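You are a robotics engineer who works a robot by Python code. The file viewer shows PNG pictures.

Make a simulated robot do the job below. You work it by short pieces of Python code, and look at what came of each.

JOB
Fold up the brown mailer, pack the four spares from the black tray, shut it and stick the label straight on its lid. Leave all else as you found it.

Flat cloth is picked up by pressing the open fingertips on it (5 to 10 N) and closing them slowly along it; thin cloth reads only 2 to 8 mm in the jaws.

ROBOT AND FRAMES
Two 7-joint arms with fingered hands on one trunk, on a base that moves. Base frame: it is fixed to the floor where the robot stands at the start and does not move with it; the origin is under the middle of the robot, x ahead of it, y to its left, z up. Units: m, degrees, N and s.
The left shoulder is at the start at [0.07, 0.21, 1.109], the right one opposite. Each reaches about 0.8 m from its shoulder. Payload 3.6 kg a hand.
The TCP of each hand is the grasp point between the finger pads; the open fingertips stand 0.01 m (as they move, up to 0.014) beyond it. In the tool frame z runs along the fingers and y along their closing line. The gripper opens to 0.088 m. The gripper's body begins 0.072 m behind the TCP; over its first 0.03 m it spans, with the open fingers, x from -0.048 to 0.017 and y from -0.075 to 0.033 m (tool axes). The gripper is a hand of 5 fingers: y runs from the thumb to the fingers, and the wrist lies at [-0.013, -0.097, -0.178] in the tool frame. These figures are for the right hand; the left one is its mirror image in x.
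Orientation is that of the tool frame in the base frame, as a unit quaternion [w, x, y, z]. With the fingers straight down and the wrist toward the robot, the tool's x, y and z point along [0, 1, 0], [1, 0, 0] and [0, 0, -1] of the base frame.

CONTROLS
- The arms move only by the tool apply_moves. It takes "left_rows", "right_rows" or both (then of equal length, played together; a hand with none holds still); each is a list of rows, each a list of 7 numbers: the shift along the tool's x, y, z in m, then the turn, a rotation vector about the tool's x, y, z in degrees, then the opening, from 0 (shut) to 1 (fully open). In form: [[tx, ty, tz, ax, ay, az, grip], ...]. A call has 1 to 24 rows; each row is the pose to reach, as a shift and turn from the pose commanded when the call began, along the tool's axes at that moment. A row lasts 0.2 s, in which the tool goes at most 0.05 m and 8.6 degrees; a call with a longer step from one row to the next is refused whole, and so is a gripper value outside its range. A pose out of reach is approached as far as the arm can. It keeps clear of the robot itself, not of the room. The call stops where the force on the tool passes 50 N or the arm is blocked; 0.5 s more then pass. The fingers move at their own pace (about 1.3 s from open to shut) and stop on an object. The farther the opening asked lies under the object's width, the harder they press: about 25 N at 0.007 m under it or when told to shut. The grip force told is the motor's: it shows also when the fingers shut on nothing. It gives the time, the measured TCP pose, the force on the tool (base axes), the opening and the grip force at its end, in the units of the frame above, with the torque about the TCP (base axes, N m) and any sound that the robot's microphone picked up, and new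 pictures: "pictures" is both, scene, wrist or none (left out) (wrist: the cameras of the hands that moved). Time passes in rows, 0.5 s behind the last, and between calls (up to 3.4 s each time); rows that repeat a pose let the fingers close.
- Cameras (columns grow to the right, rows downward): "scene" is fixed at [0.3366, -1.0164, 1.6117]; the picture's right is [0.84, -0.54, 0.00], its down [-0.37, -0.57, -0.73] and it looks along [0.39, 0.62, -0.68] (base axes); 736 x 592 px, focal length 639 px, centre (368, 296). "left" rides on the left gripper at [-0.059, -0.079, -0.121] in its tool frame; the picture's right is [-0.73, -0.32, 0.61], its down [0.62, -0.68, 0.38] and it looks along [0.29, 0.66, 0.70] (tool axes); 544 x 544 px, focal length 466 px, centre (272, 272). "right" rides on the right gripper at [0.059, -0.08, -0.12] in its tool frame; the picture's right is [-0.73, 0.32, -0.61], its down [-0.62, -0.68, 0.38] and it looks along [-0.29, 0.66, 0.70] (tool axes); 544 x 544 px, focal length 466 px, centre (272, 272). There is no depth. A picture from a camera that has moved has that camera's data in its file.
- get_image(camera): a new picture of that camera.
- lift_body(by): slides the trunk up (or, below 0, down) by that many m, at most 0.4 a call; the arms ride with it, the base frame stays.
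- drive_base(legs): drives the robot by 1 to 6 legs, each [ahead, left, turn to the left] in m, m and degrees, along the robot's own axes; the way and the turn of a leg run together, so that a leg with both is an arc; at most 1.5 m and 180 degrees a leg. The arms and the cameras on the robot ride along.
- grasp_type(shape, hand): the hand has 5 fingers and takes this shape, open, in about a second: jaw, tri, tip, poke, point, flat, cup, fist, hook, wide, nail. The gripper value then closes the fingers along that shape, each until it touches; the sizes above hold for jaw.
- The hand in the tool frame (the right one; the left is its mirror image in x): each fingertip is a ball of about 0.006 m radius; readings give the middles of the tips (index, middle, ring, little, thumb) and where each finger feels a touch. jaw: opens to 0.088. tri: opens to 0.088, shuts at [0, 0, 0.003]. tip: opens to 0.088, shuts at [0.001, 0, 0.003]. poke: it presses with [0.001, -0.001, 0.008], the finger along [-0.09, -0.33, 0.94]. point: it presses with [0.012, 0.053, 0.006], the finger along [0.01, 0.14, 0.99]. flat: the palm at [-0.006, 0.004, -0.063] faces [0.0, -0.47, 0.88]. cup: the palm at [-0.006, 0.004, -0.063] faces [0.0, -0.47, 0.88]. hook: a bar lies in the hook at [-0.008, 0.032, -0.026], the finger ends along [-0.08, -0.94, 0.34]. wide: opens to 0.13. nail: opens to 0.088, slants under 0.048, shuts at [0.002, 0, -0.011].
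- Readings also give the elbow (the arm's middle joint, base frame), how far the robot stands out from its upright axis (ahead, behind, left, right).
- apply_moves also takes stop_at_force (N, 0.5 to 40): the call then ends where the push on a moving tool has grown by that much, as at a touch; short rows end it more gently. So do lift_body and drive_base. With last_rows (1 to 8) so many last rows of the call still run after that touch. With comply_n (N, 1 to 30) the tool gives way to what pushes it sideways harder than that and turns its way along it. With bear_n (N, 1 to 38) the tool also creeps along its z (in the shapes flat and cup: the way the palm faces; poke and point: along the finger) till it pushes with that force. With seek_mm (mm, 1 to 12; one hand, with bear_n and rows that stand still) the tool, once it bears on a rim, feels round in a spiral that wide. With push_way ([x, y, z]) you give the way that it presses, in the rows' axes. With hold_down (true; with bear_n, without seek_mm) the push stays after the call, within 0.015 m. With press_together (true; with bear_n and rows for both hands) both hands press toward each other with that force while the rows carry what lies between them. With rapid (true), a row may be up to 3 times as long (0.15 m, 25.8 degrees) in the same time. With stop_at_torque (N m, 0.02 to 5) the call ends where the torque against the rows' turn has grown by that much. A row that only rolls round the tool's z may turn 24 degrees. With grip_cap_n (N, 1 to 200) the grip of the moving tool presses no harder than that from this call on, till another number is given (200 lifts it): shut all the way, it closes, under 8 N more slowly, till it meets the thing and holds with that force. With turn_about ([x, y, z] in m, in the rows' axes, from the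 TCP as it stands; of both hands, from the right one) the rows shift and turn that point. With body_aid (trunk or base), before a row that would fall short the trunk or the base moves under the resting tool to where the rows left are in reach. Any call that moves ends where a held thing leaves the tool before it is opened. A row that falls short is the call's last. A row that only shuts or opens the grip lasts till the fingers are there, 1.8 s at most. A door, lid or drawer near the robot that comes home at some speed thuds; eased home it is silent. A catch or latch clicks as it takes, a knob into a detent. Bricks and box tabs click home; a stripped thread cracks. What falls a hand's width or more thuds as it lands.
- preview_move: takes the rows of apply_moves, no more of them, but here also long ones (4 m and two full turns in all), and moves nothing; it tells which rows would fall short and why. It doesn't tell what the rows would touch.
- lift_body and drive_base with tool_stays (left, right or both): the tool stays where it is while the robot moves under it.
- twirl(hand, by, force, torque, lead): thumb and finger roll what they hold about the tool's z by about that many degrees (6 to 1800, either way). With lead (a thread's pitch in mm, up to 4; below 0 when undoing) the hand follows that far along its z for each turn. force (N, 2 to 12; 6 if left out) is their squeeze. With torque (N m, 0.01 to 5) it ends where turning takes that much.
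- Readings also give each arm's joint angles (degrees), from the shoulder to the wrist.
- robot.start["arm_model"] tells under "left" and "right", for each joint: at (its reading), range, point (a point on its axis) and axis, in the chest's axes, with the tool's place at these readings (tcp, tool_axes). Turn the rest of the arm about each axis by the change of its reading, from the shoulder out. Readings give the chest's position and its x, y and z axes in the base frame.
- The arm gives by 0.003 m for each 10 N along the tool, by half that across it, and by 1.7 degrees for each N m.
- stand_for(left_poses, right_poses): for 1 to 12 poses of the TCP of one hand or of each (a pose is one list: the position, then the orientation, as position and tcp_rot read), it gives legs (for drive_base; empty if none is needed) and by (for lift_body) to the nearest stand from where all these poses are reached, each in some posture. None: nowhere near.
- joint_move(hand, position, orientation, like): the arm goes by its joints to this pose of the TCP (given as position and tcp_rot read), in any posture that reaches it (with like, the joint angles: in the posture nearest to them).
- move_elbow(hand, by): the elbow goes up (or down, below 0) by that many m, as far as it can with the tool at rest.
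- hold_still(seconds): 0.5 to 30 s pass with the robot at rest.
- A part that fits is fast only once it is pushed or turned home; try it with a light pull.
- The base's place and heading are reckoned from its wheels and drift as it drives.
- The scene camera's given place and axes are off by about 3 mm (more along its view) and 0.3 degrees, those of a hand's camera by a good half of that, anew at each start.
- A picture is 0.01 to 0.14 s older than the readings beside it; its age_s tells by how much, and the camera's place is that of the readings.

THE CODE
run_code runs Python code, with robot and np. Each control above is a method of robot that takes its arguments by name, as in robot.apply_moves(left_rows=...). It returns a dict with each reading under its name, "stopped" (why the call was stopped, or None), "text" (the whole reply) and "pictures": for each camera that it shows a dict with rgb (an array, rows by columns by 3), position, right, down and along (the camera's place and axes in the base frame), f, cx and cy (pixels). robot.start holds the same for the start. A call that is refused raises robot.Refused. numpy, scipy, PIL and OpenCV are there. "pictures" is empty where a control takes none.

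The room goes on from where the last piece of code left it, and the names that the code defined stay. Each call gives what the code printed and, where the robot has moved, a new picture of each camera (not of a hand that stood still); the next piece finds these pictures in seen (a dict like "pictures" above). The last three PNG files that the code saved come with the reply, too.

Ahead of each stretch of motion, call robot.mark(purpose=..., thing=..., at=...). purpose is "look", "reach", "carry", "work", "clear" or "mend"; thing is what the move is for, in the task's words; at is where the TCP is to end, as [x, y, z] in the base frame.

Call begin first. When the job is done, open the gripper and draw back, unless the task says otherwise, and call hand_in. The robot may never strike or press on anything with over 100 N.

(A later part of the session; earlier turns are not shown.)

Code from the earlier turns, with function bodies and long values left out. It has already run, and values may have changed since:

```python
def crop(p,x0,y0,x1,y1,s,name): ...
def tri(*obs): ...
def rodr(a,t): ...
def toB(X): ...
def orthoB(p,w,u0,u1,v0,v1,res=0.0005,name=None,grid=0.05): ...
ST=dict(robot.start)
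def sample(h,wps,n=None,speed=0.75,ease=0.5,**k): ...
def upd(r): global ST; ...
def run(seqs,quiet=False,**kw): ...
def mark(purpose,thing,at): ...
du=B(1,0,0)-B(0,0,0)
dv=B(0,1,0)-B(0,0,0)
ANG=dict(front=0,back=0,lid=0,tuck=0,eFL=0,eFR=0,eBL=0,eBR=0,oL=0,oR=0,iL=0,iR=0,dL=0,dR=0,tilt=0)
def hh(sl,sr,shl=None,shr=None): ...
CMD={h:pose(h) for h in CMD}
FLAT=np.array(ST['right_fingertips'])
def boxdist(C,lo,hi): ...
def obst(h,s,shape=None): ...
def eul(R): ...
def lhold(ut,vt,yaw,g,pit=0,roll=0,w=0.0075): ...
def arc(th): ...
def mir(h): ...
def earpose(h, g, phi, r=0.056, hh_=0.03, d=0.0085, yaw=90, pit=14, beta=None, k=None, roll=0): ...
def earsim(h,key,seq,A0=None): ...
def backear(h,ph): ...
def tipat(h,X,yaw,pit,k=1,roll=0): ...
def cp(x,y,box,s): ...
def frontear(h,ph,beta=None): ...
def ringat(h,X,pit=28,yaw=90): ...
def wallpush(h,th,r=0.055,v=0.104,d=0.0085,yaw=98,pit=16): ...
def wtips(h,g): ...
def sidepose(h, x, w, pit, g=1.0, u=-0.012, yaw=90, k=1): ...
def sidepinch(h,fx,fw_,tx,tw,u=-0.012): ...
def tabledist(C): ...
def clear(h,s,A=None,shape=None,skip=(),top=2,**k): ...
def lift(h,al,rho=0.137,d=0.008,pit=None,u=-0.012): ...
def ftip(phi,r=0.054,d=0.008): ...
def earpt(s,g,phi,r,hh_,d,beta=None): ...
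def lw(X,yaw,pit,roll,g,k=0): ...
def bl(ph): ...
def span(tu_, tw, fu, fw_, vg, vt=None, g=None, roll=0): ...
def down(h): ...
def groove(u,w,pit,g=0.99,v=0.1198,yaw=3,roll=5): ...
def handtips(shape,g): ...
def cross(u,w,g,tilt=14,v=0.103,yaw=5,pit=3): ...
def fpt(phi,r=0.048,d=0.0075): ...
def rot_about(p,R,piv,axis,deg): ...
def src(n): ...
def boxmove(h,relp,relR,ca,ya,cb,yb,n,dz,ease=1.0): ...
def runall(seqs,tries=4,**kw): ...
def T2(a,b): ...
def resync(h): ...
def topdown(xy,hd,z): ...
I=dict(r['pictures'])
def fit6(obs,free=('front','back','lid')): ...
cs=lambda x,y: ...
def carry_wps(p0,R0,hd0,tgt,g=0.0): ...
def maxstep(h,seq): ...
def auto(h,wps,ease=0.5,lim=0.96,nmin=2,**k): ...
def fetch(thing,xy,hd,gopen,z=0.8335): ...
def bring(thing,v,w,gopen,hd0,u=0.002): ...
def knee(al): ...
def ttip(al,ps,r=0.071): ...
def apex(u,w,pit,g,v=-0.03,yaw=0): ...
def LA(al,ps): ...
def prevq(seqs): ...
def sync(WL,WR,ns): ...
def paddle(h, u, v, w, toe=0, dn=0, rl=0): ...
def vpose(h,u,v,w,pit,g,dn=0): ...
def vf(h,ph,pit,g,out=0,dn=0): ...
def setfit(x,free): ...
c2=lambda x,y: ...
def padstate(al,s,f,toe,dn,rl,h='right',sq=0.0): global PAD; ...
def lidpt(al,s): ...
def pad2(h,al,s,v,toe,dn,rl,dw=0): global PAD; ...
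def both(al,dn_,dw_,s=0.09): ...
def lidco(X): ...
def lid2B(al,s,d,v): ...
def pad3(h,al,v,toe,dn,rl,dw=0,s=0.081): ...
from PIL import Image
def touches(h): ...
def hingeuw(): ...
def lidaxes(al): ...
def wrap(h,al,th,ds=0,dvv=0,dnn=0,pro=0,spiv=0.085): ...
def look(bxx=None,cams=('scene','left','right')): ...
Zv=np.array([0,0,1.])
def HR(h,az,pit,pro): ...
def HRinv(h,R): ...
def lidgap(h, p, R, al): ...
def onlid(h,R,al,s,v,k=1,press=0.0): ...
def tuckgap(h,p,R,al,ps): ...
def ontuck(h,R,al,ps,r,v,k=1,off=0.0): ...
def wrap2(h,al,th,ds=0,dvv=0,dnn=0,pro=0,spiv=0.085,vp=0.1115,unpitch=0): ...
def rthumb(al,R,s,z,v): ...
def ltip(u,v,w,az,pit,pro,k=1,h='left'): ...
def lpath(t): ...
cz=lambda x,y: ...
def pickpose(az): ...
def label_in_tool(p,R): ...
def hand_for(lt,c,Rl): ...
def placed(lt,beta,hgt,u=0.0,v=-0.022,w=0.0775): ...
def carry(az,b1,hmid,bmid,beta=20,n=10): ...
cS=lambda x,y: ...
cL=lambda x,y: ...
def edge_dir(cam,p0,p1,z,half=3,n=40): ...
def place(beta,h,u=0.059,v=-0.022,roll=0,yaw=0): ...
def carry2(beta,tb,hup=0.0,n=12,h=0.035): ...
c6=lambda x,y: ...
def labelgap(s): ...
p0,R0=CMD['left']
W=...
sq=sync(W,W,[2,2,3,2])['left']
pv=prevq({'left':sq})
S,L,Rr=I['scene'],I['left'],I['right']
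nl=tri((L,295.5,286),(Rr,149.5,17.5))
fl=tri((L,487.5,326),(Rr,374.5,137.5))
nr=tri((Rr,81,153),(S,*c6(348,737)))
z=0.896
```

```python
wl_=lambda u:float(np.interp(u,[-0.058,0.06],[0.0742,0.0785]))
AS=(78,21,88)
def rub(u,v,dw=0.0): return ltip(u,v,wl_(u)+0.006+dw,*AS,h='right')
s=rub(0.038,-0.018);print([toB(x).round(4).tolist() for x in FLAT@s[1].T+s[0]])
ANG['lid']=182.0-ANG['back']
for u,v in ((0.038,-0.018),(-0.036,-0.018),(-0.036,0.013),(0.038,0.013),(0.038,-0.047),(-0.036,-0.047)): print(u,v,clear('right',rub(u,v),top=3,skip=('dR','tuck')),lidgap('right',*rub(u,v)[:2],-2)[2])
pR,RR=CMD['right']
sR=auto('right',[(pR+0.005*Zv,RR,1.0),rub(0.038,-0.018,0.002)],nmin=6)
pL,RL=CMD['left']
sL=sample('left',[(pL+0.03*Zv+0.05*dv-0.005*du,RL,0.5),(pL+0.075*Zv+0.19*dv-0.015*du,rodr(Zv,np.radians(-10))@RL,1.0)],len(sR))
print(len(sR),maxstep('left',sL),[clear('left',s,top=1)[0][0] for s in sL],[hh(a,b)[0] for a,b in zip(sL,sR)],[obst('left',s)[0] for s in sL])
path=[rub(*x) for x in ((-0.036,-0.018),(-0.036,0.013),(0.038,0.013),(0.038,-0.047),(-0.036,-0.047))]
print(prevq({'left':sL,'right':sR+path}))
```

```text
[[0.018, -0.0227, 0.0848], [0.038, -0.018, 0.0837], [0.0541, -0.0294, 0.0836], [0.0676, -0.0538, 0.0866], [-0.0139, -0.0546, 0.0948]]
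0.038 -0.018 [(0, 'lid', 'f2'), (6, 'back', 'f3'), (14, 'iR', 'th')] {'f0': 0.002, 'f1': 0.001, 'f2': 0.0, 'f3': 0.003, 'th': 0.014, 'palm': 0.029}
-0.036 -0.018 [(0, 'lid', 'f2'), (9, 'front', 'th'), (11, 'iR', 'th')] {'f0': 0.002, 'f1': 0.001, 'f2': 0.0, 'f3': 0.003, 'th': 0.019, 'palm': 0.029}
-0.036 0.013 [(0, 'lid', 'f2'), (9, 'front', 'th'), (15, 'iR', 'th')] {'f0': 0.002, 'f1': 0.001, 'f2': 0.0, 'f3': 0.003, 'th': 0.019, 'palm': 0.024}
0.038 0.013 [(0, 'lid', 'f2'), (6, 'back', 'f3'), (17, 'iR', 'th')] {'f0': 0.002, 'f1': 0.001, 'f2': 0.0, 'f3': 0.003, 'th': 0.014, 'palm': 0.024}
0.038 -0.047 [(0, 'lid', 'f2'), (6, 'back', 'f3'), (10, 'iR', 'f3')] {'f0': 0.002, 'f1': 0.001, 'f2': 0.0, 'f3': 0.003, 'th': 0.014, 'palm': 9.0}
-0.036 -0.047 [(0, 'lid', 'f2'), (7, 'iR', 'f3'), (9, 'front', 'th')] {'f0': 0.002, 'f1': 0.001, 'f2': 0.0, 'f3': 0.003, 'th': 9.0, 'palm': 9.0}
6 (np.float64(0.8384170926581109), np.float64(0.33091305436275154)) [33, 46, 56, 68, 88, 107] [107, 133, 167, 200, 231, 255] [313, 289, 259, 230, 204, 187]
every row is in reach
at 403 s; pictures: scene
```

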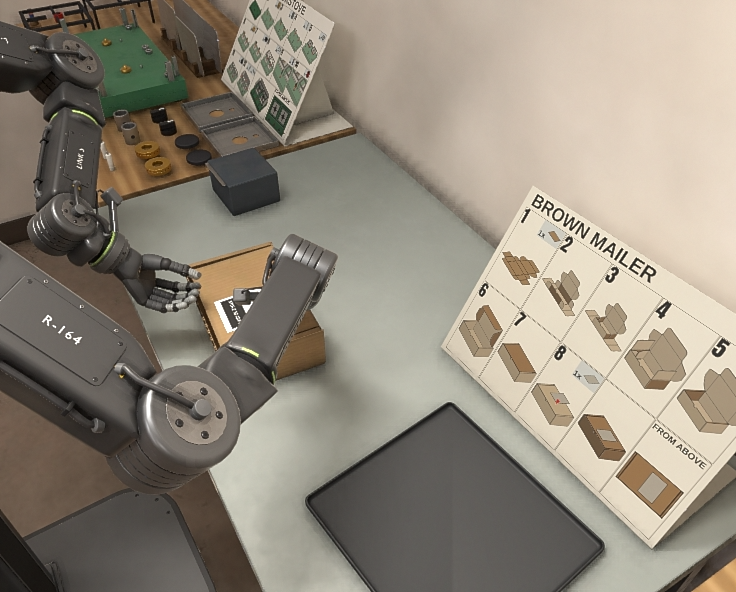

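```python
AS=(78,20,91)
sR=sample('right',[(pR+0.005*Zv,RR,1.0),rub(0.038,-0.018,0.0005)],6)
mark('work','label',rub(-0.036,-0.018)[0])
r=runall({'left':sL,'right':sR})
st=[rub(0.038,-0.018,0.0005)]*3+sample('right',[rub(-0.036,-0.018,0.0005)],7,ease=0.3)
r=run({'right':st},bear_n=4,push_way=down('right'))
look();crop(I['scene'],170,210,345,380,6,'s.png')
print([toB(x) for x in touches('right')],ST['right_ft_force'])
```

```text
t 404.8 stopped: None
  left B [-0.0926  0.2096  0.2026] cmd-meas [-0.0013 -0.0024  0.0006] ang 0.2 F [-0.6, 0.2, -0.6] T [0.01, 0.0, 0.04] w 0.0796 gf 0.0 
    q [75.0, 81.1, -124.7, 140.6, 4.6, -36.9, -124.9] elbow [0.284, 0.2556, 1.3053]
  right B [ 0.0148 -0.0972  0.0422] cmd-meas [-0.0007  0.0021 -0.0009] ang 0.5 F [-0.8, -0.6, 3.2] T [0.25, -0.09, 0.01] w 0.0807 gf 0.1 
    q [16.6, 39.4, -45.7, 87.3, -88.0, 39.5, 110.2] elbow [0.31, -0.6419, 1.1089]
  | right_touch: [-, [-0.0087, 0.0882, -0.0125], -, -, -]
  | left joints allow a turn about the tool's z of: [110.0, -20.0]
  | right joints allow a turn about the tool's z of: [60.0, -260.0]
t 407.5 stopped: None
  right B [-0.058  -0.0954  0.0388] cmd-meas [-0.0002  0.0002 -0.0012] ang 0.5 F [1.9, -0.4, 4.3] T [0.25, -0.05, -0.15] w 0.0807 gf 0.0 
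    q [6.8, 45.8, -47.6, 100.8, -95.5, 31.1, 117.7] elbow [0.2659, -0.668, 1.117]
  | right_touch: [-, [-0.0098, 0.0878, -0.0131], [-0.0281, 0.081, -0.0152], -, -]
  | right joints allow a turn about the tool's z of: [60.0, -250.0]
[array([-0.0328, -0.0185,  0.0765]), array([-0.0163, -0.0291,  0.0768])] [1.9, -0.4, 4.3]
at 408 s; pictures: scene, right, left, l.png, r.png, s.png
```

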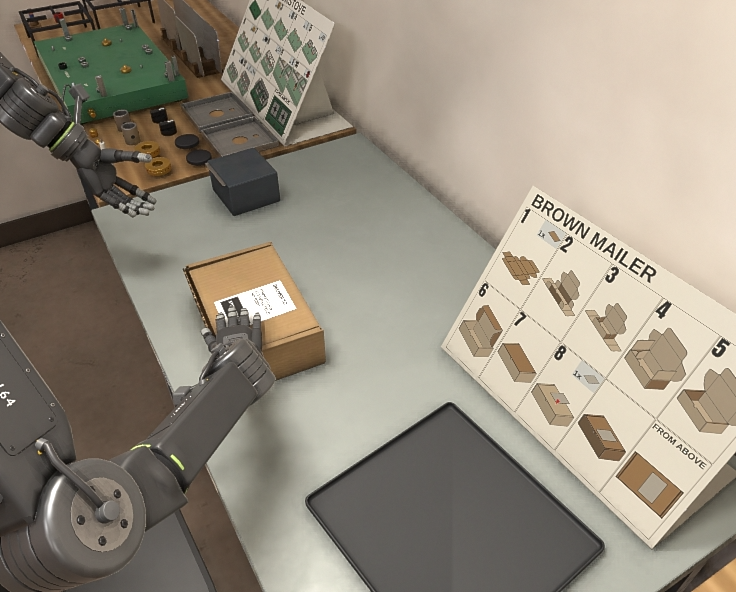

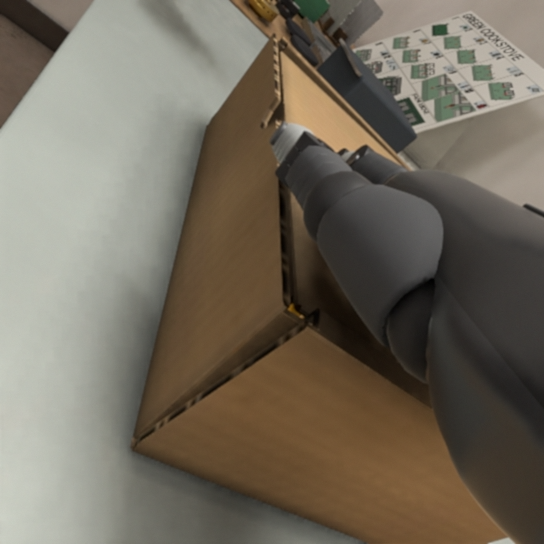

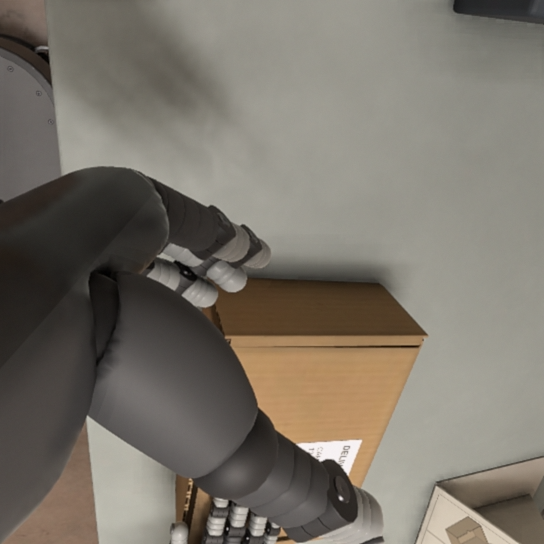

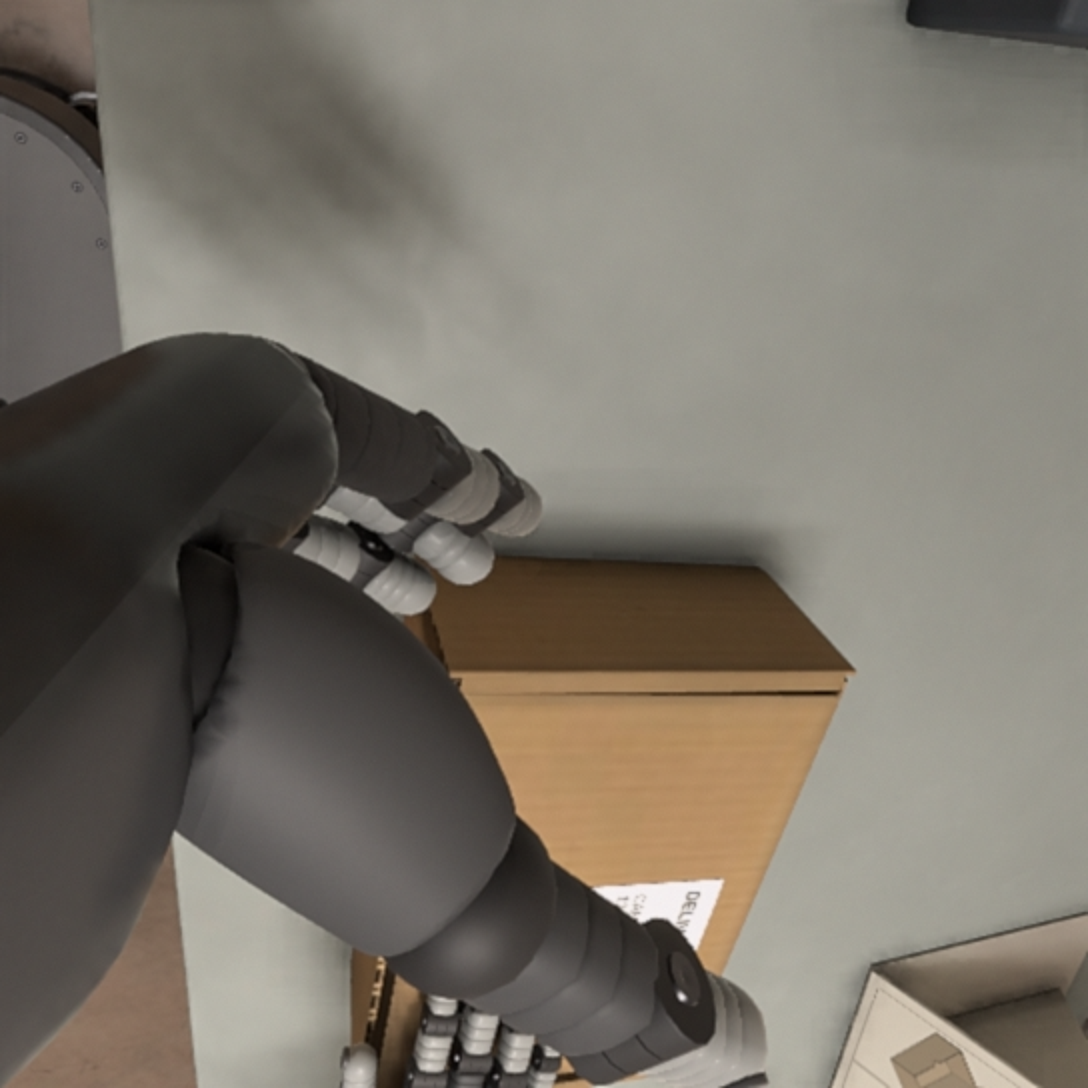

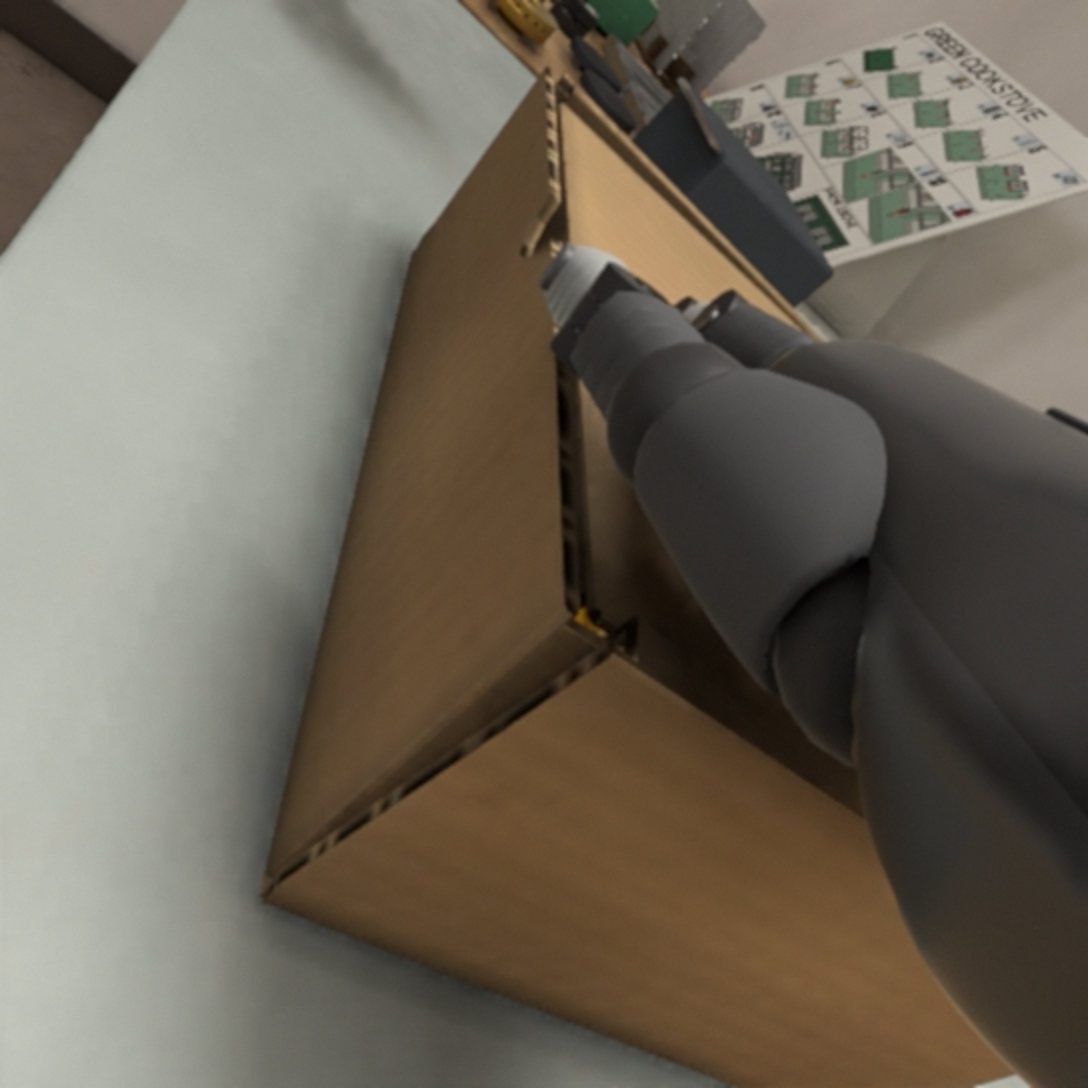

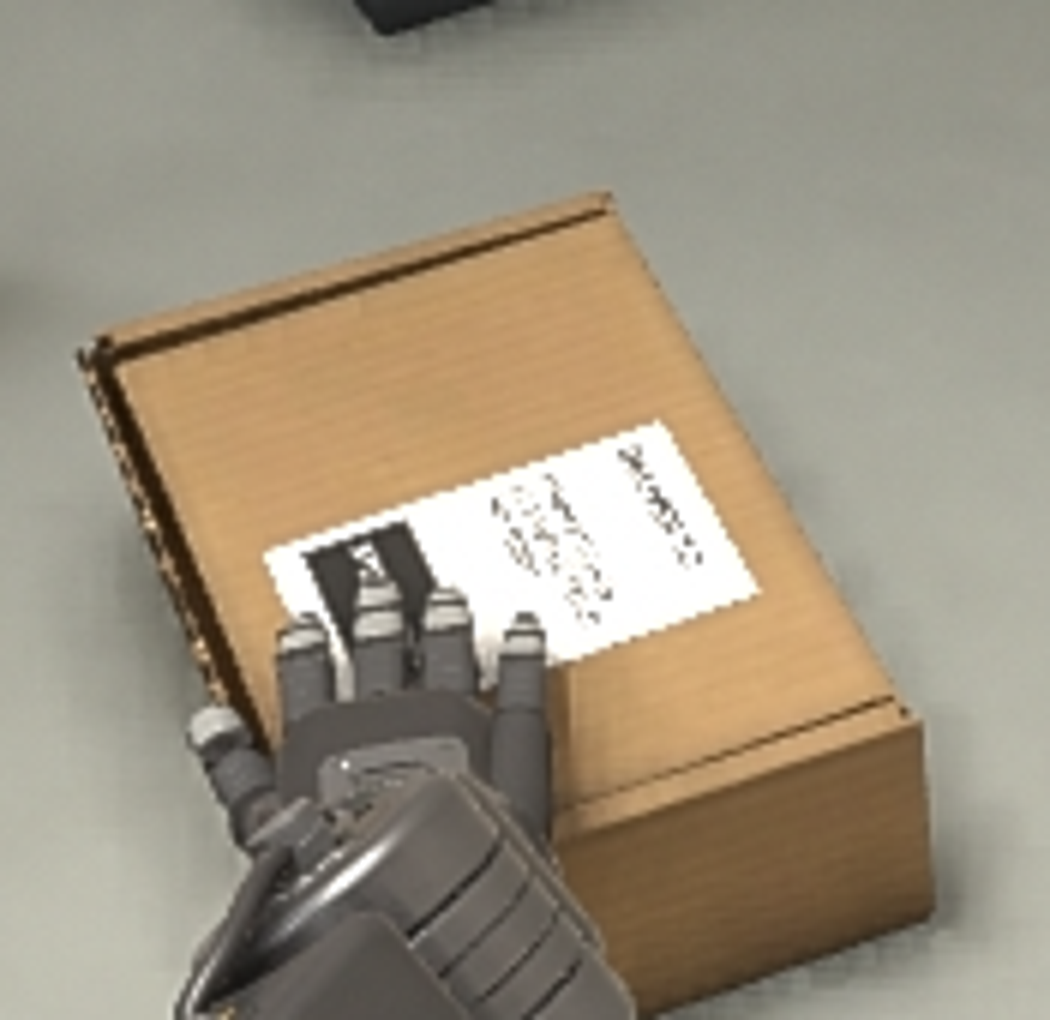

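```python
p0,R0=CMD['right'];ref=rub(-0.036,-0.018)[0];dz=(p0-ref)[2];print('dz',dz)
pts=np.array([(-0.036,-0.018),(-0.049,-0.010),(-0.049,0.011),(0.050,0.011),(0.050,-0.048),(-0.049,-0.048),(-0.049,-0.024)]);nn=[1,2,7,5,7,2]
st=[]
for a_,b_,n_ in zip(pts[:-1],pts[1:],nn):
    for i in range(1,n_+1): st.append(rub(*(a_+(b_-a_)*i/n_),dz))
print(len(st),min(clear('right',s,top=1,skip=('dR','tuck','lid','dL'))[0] for s in st))
pv=prevq({'right':st});print(pv)
if 'every row' in pv:
    mark('work','label',st[-1][0])
    r=run({'right':st},bear_n=4,push_way=down('right'))
    look(cams=('scene',));crop(I['scene'],170,210,345,380,6,'s.png')
    print([toB(x) for x in touches('right')],ST['right_ft_force'])
```

```text
dz -0.0004863150815036521
24 (4, 'back', 'f3')
every row is in reach
t 415.5 stopped: None
  right B [-0.0738 -0.1037  0.0389] cmd-meas [ 0.0002  0.0005 -0.0012] ang 0.3 F [-1.2, -2.4, 3.8] T [0.36, -0.13, -0.06] w 0.0807 gf 0.0 
    q [3.8, 47.3, -46.4, 103.0, -95.5, 30.2, 116.8] elbow [0.2504, -0.6735, 1.118]
  | right_touch: [-, [-0.0079, 0.088, -0.0119], -, -, -]
  | right joints allow a turn about the tool's z of: [60.0, -250.0]
[array([-0.0504, -0.026 ,  0.0757])] [-1.2, -2.4, 3.8]
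at 416 s; pictures: scene, right, s.png
```

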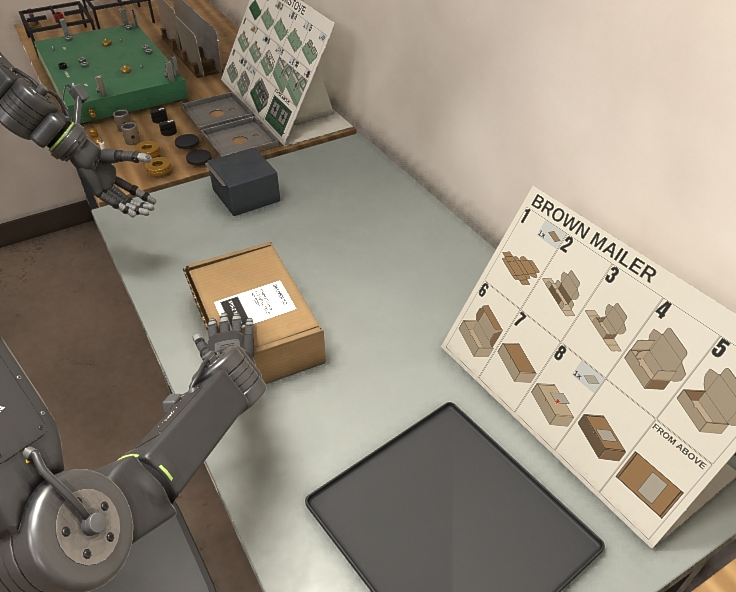

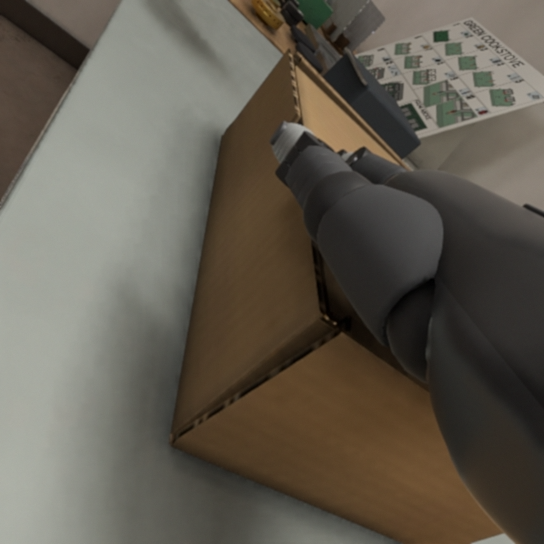

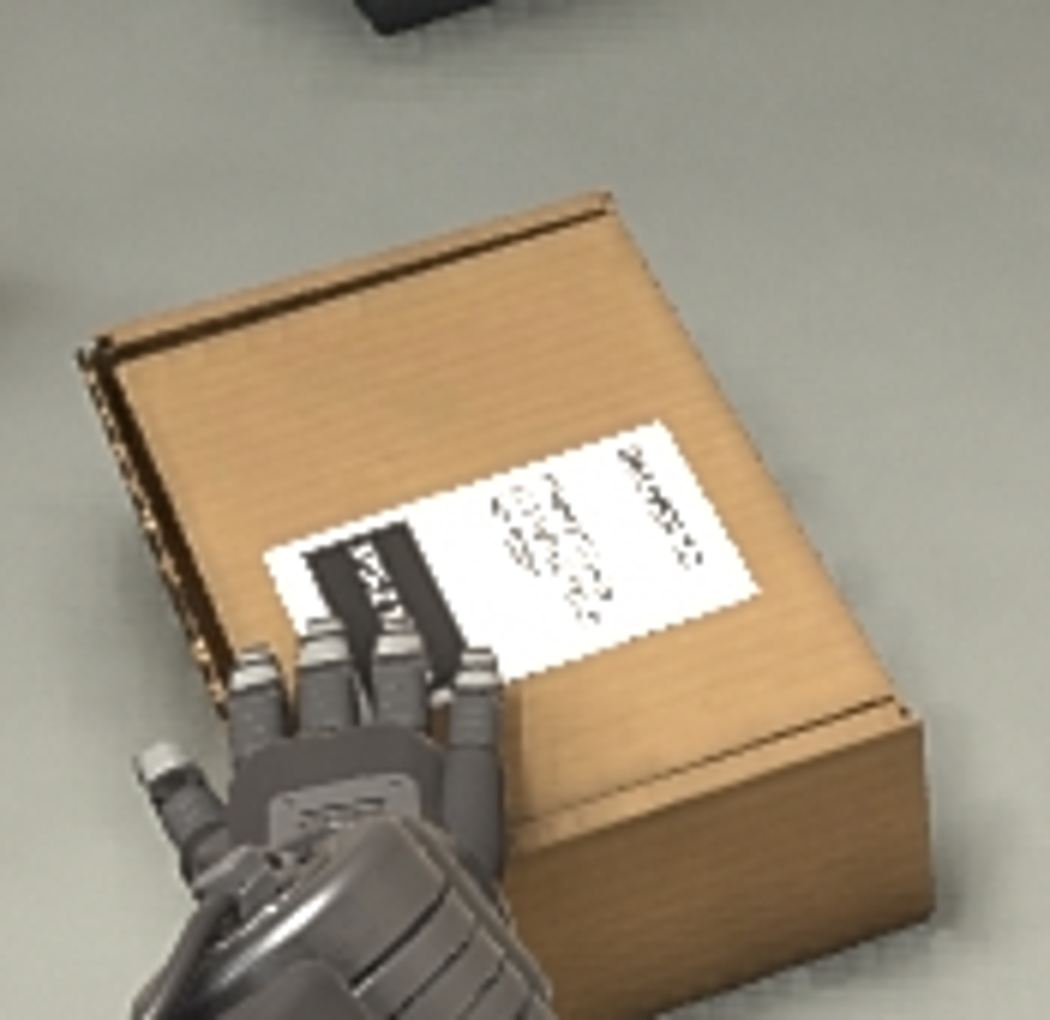

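```python
p0,R0=CMD['right']
W=[(p0+0.025*Zv-0.005*dv,R0,1.0),(p0+0.085*Zv-0.17*dv-0.045*du,rodr(Zv,np.radians(-12))@R0,1.0)]
sq=auto('right',W,nmin=7)
pv=prevq({'right':sq});print(pv,[clear('right',s,top=1)[0][0] for s in sq])
if 'every row' in pv:
    mark('clear','brown mailer',W[-1][0])
    r=run({'right':sq})
    look();crop(I['scene'],170,230,345,400,6,'s.png')
```

```text
every row is in reach [21, 37, 53, 65, 75, 93, 112]
t 419.7 stopped: None
  right B [-0.1186 -0.2722  0.1262] cmd-meas [-0.0002 -0.001  -0.0035] ang 0.7 F [-0.3, 0.1, -1.0] T [0.04, 0.0, -0.03] w 0.0807 gf 0.1 
    q [-59.6, 77.0, 9.0, 119.9, -41.3, 18.9, 77.7] elbow [0.1795, -0.7661, 1.28]
  | right joints allow a turn about the tool's z of: [120.0, -210.0]
at 420 s; pictures: scene, right, l.png, r.png, s.png
```

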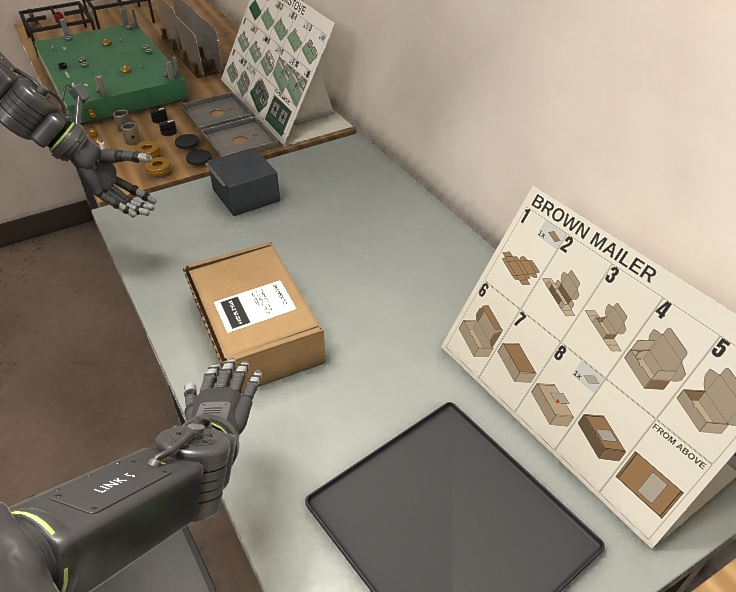

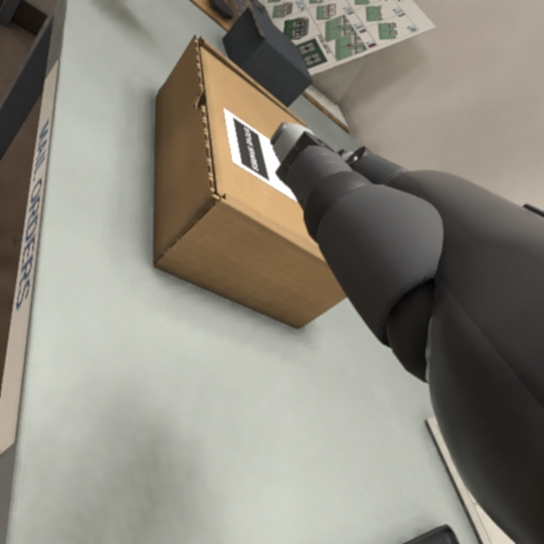

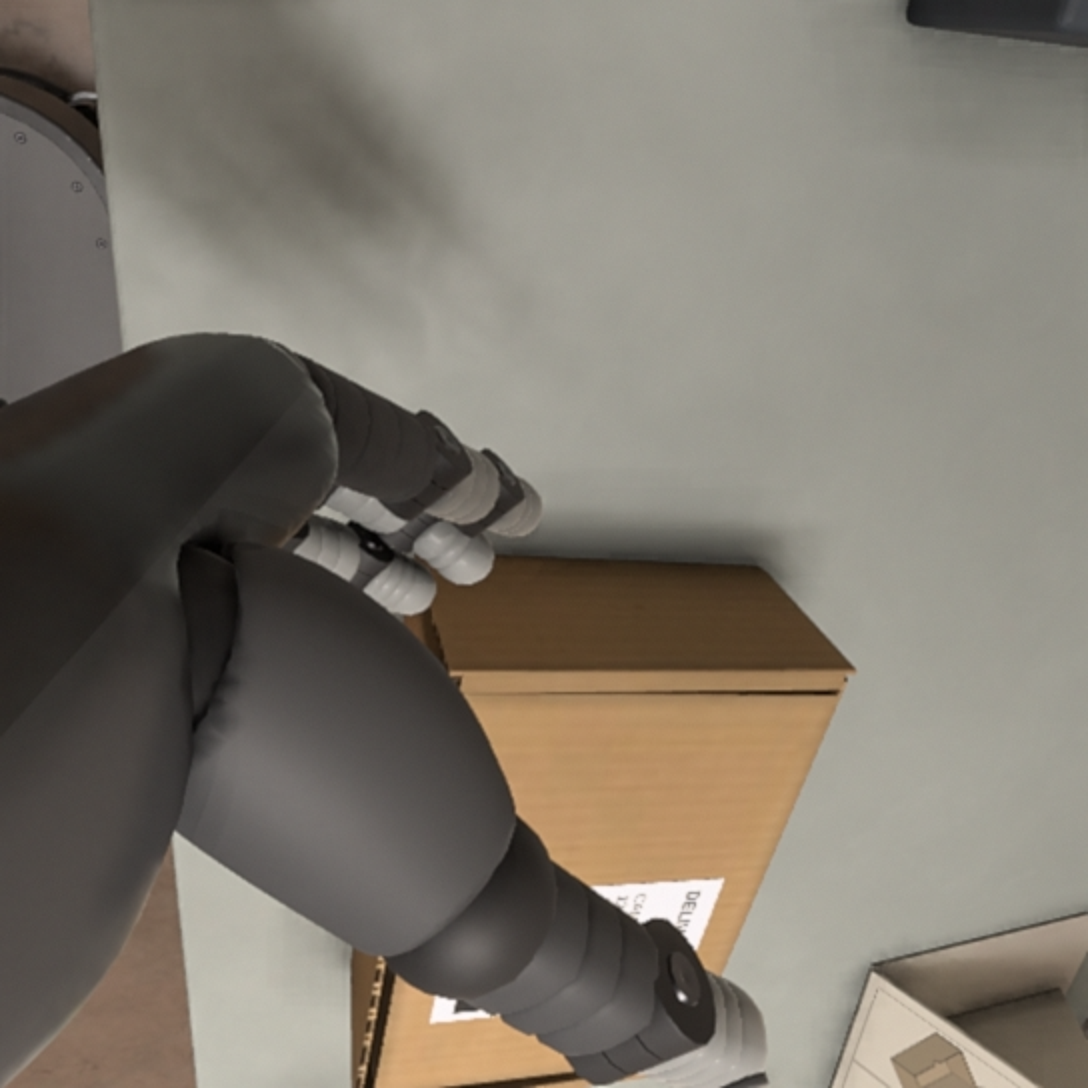

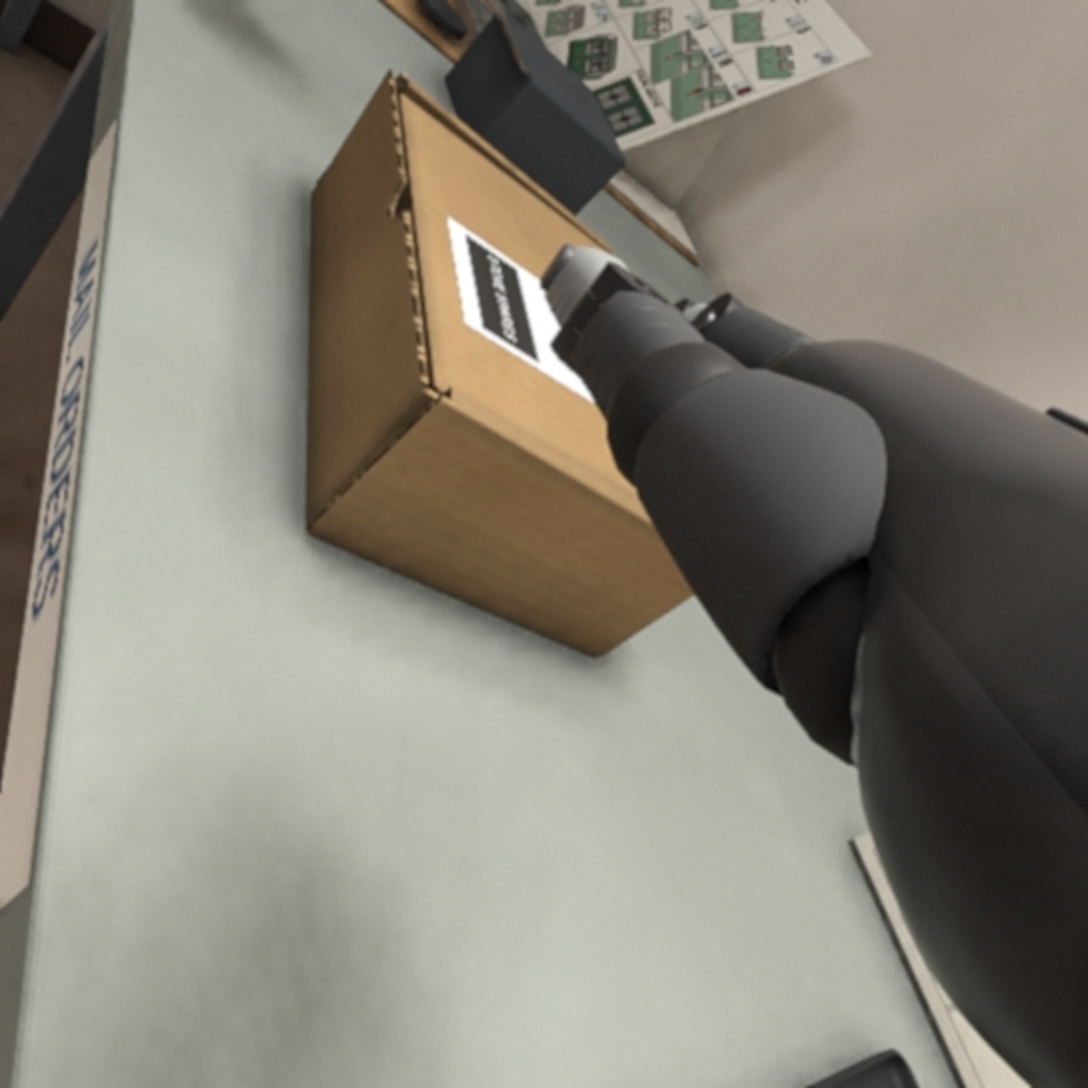

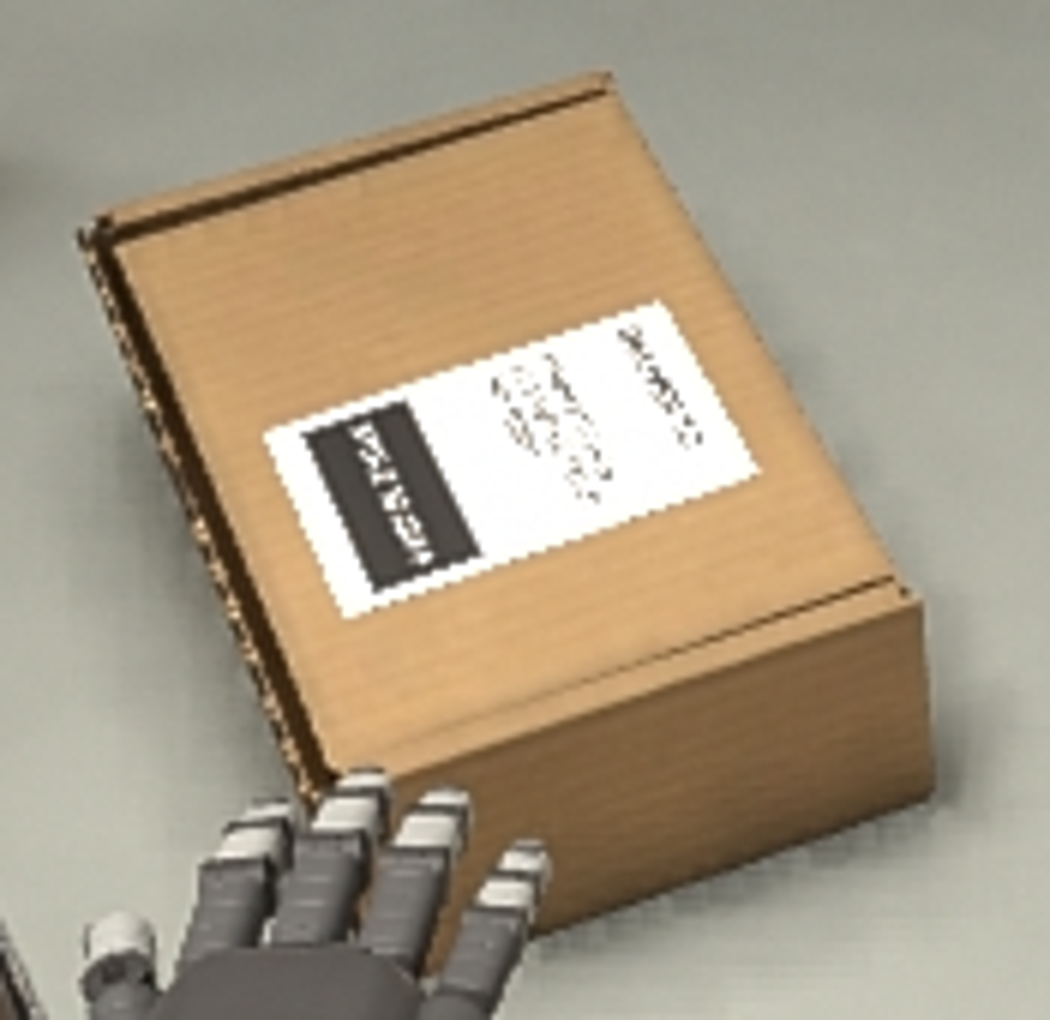

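```python
A0=I['right']['rgb'].astype(float);S0=I['scene']
r=robot.hold_still(seconds=10);upd(r)
look(cams=('scene','right'))
S=I['scene'];c6=lambda x,y:(170+x/6,230+y/6)
for nm_,cam in (('before',S0),('after',S)):
    print(nm_,'lid front',edge_dir(cam,c6(116,247),c6(325,745),0.8955,half=1.6),'label near',edge_dir(cam,c6(263,430),c6(347,619),0.896,half=2),'label far',edge_dir(cam,c6(658,299),c6(762,471),0.899,half=2),'lid back',edge_dir(cam,c6(612,90),c6(895,575),0.898))
st0=robot.start['pictures']['scene']['rgb']
Image.fromarray(np.hstack([st0,S['rgb']])).save('cmp.png')
orthoB(S,0.077,-0.11,0.11,-0.15,0.15,0.0003,'top.png',grid=1)
print(ST['left_grip_width'],ST['right_shape'],ST['left_ft_force'],ST['right_ft_force'])
```

```text
before lid front (-7.19, array([-0.0737,  0.0013,  0.075 ]), 0.00015) label near (-6.95, array([-0.0563, -0.021 ,  0.0755]), 0.00026) label far (-6.89, array([ 0.0589, -0.0191,  0.0785]), 0.00023) lid back (-7.59, array([ 0.0783, -0.0012,  0.0775]), 0.001)
after lid front (-7.19, array([-0.0737,  0.0013,  0.075 ]), 0.00015) label near (-6.95, array([-0.0563, -0.021 ,  0.0755]), 0.00026) label far (-6.9, array([ 0.0589, -0.0191,  0.0785]), 0.00023) lid back (-7.74, array([ 0.0781, -0.0012,  0.0775]), 0.00118)
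0.0816 flat [-0.2, -0.9, -0.2] [-0.2, -0.1, -0.4]
at 432 s; pictures: scene, r.png, cmp.png, top.png
```

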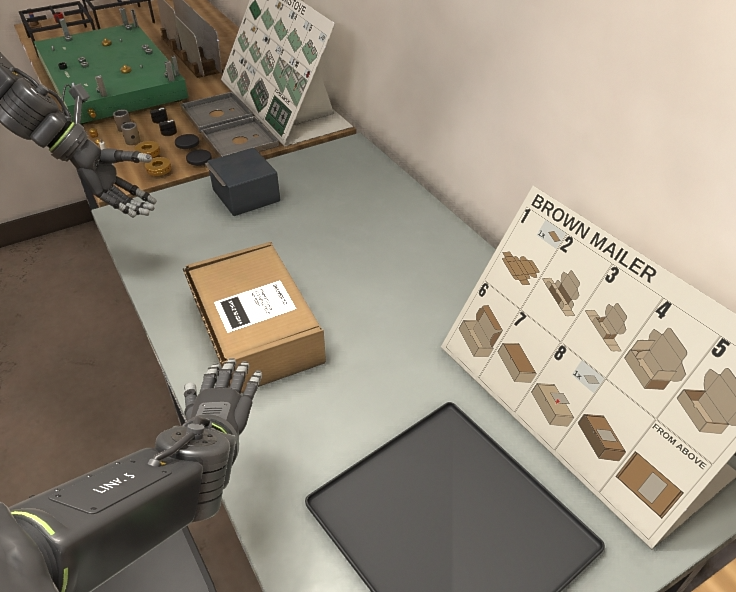

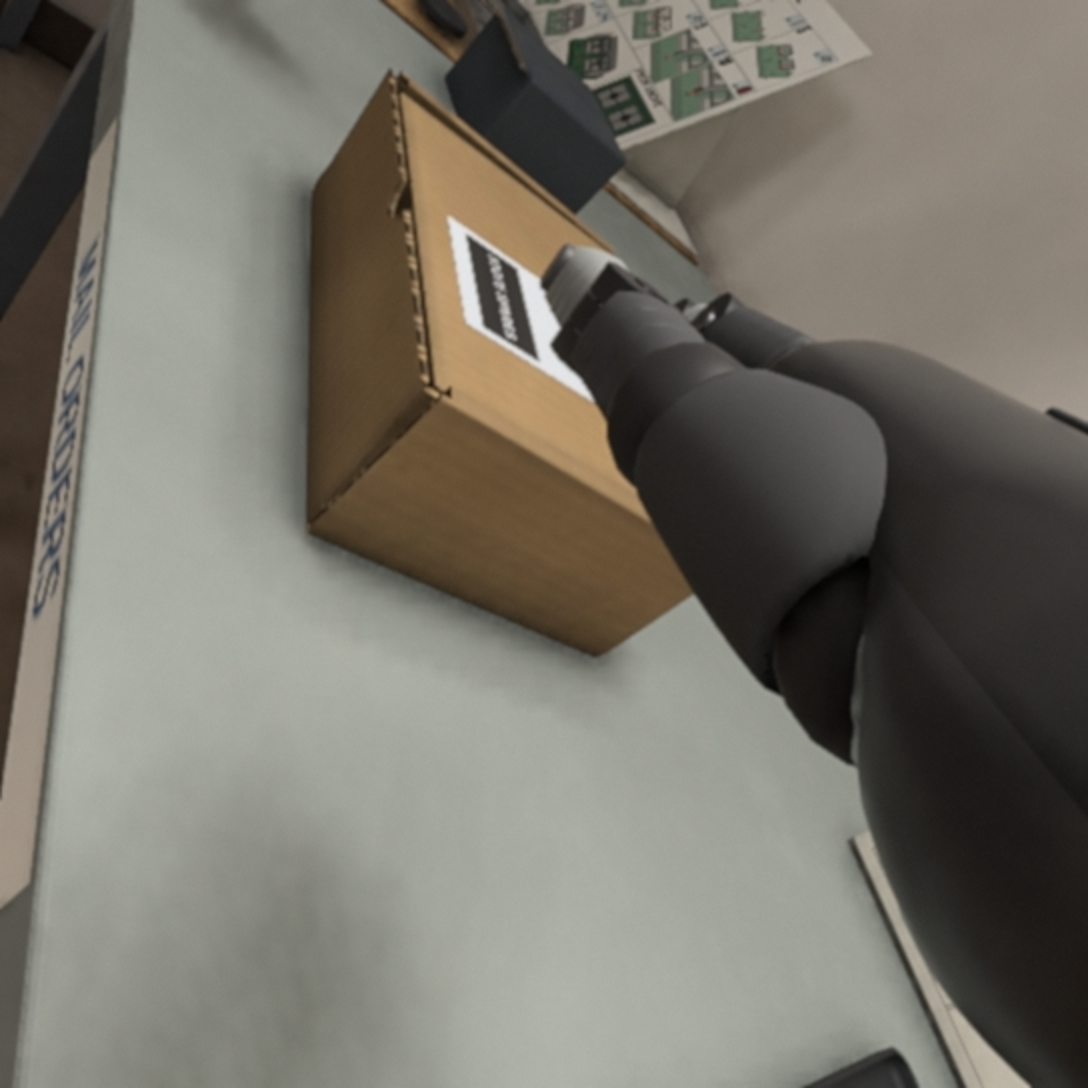

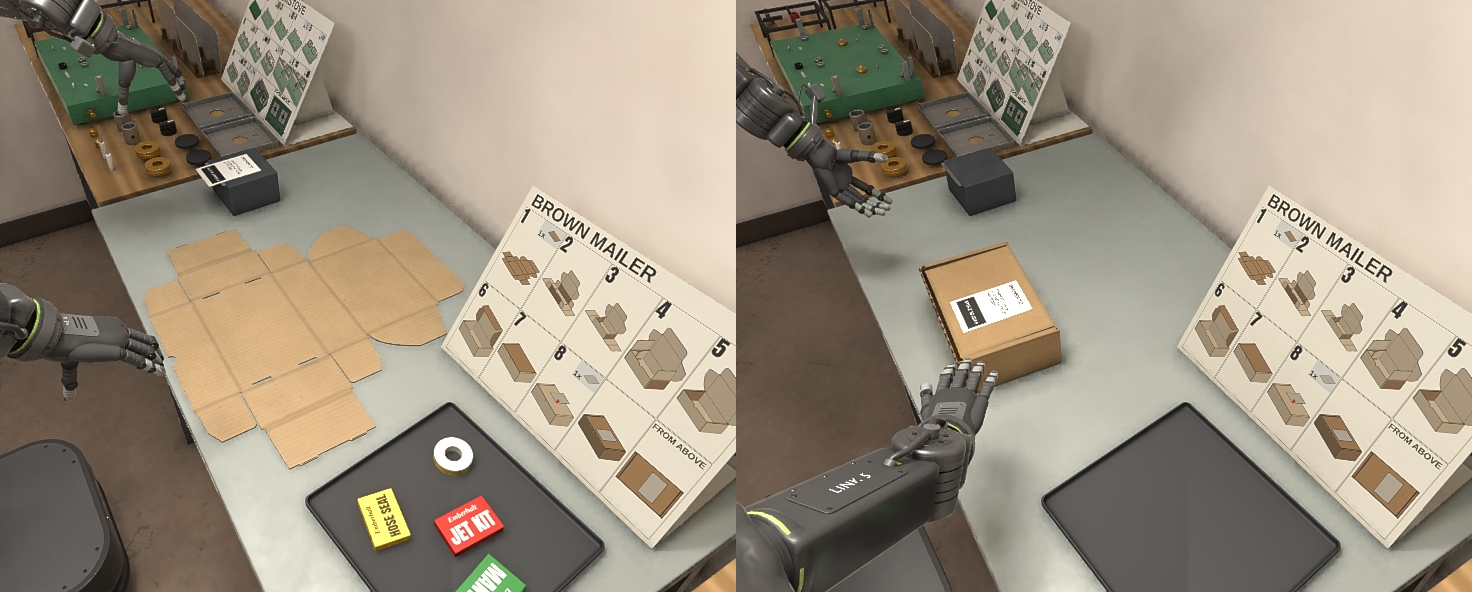

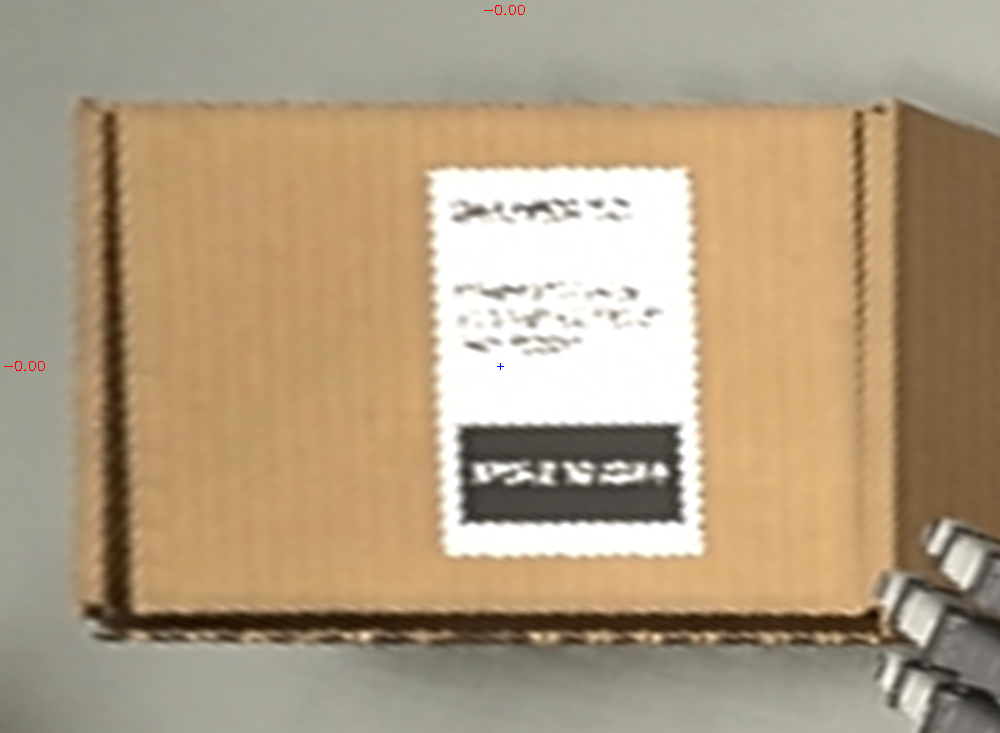

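Request:
hand_in()

```text
Handed in.
```

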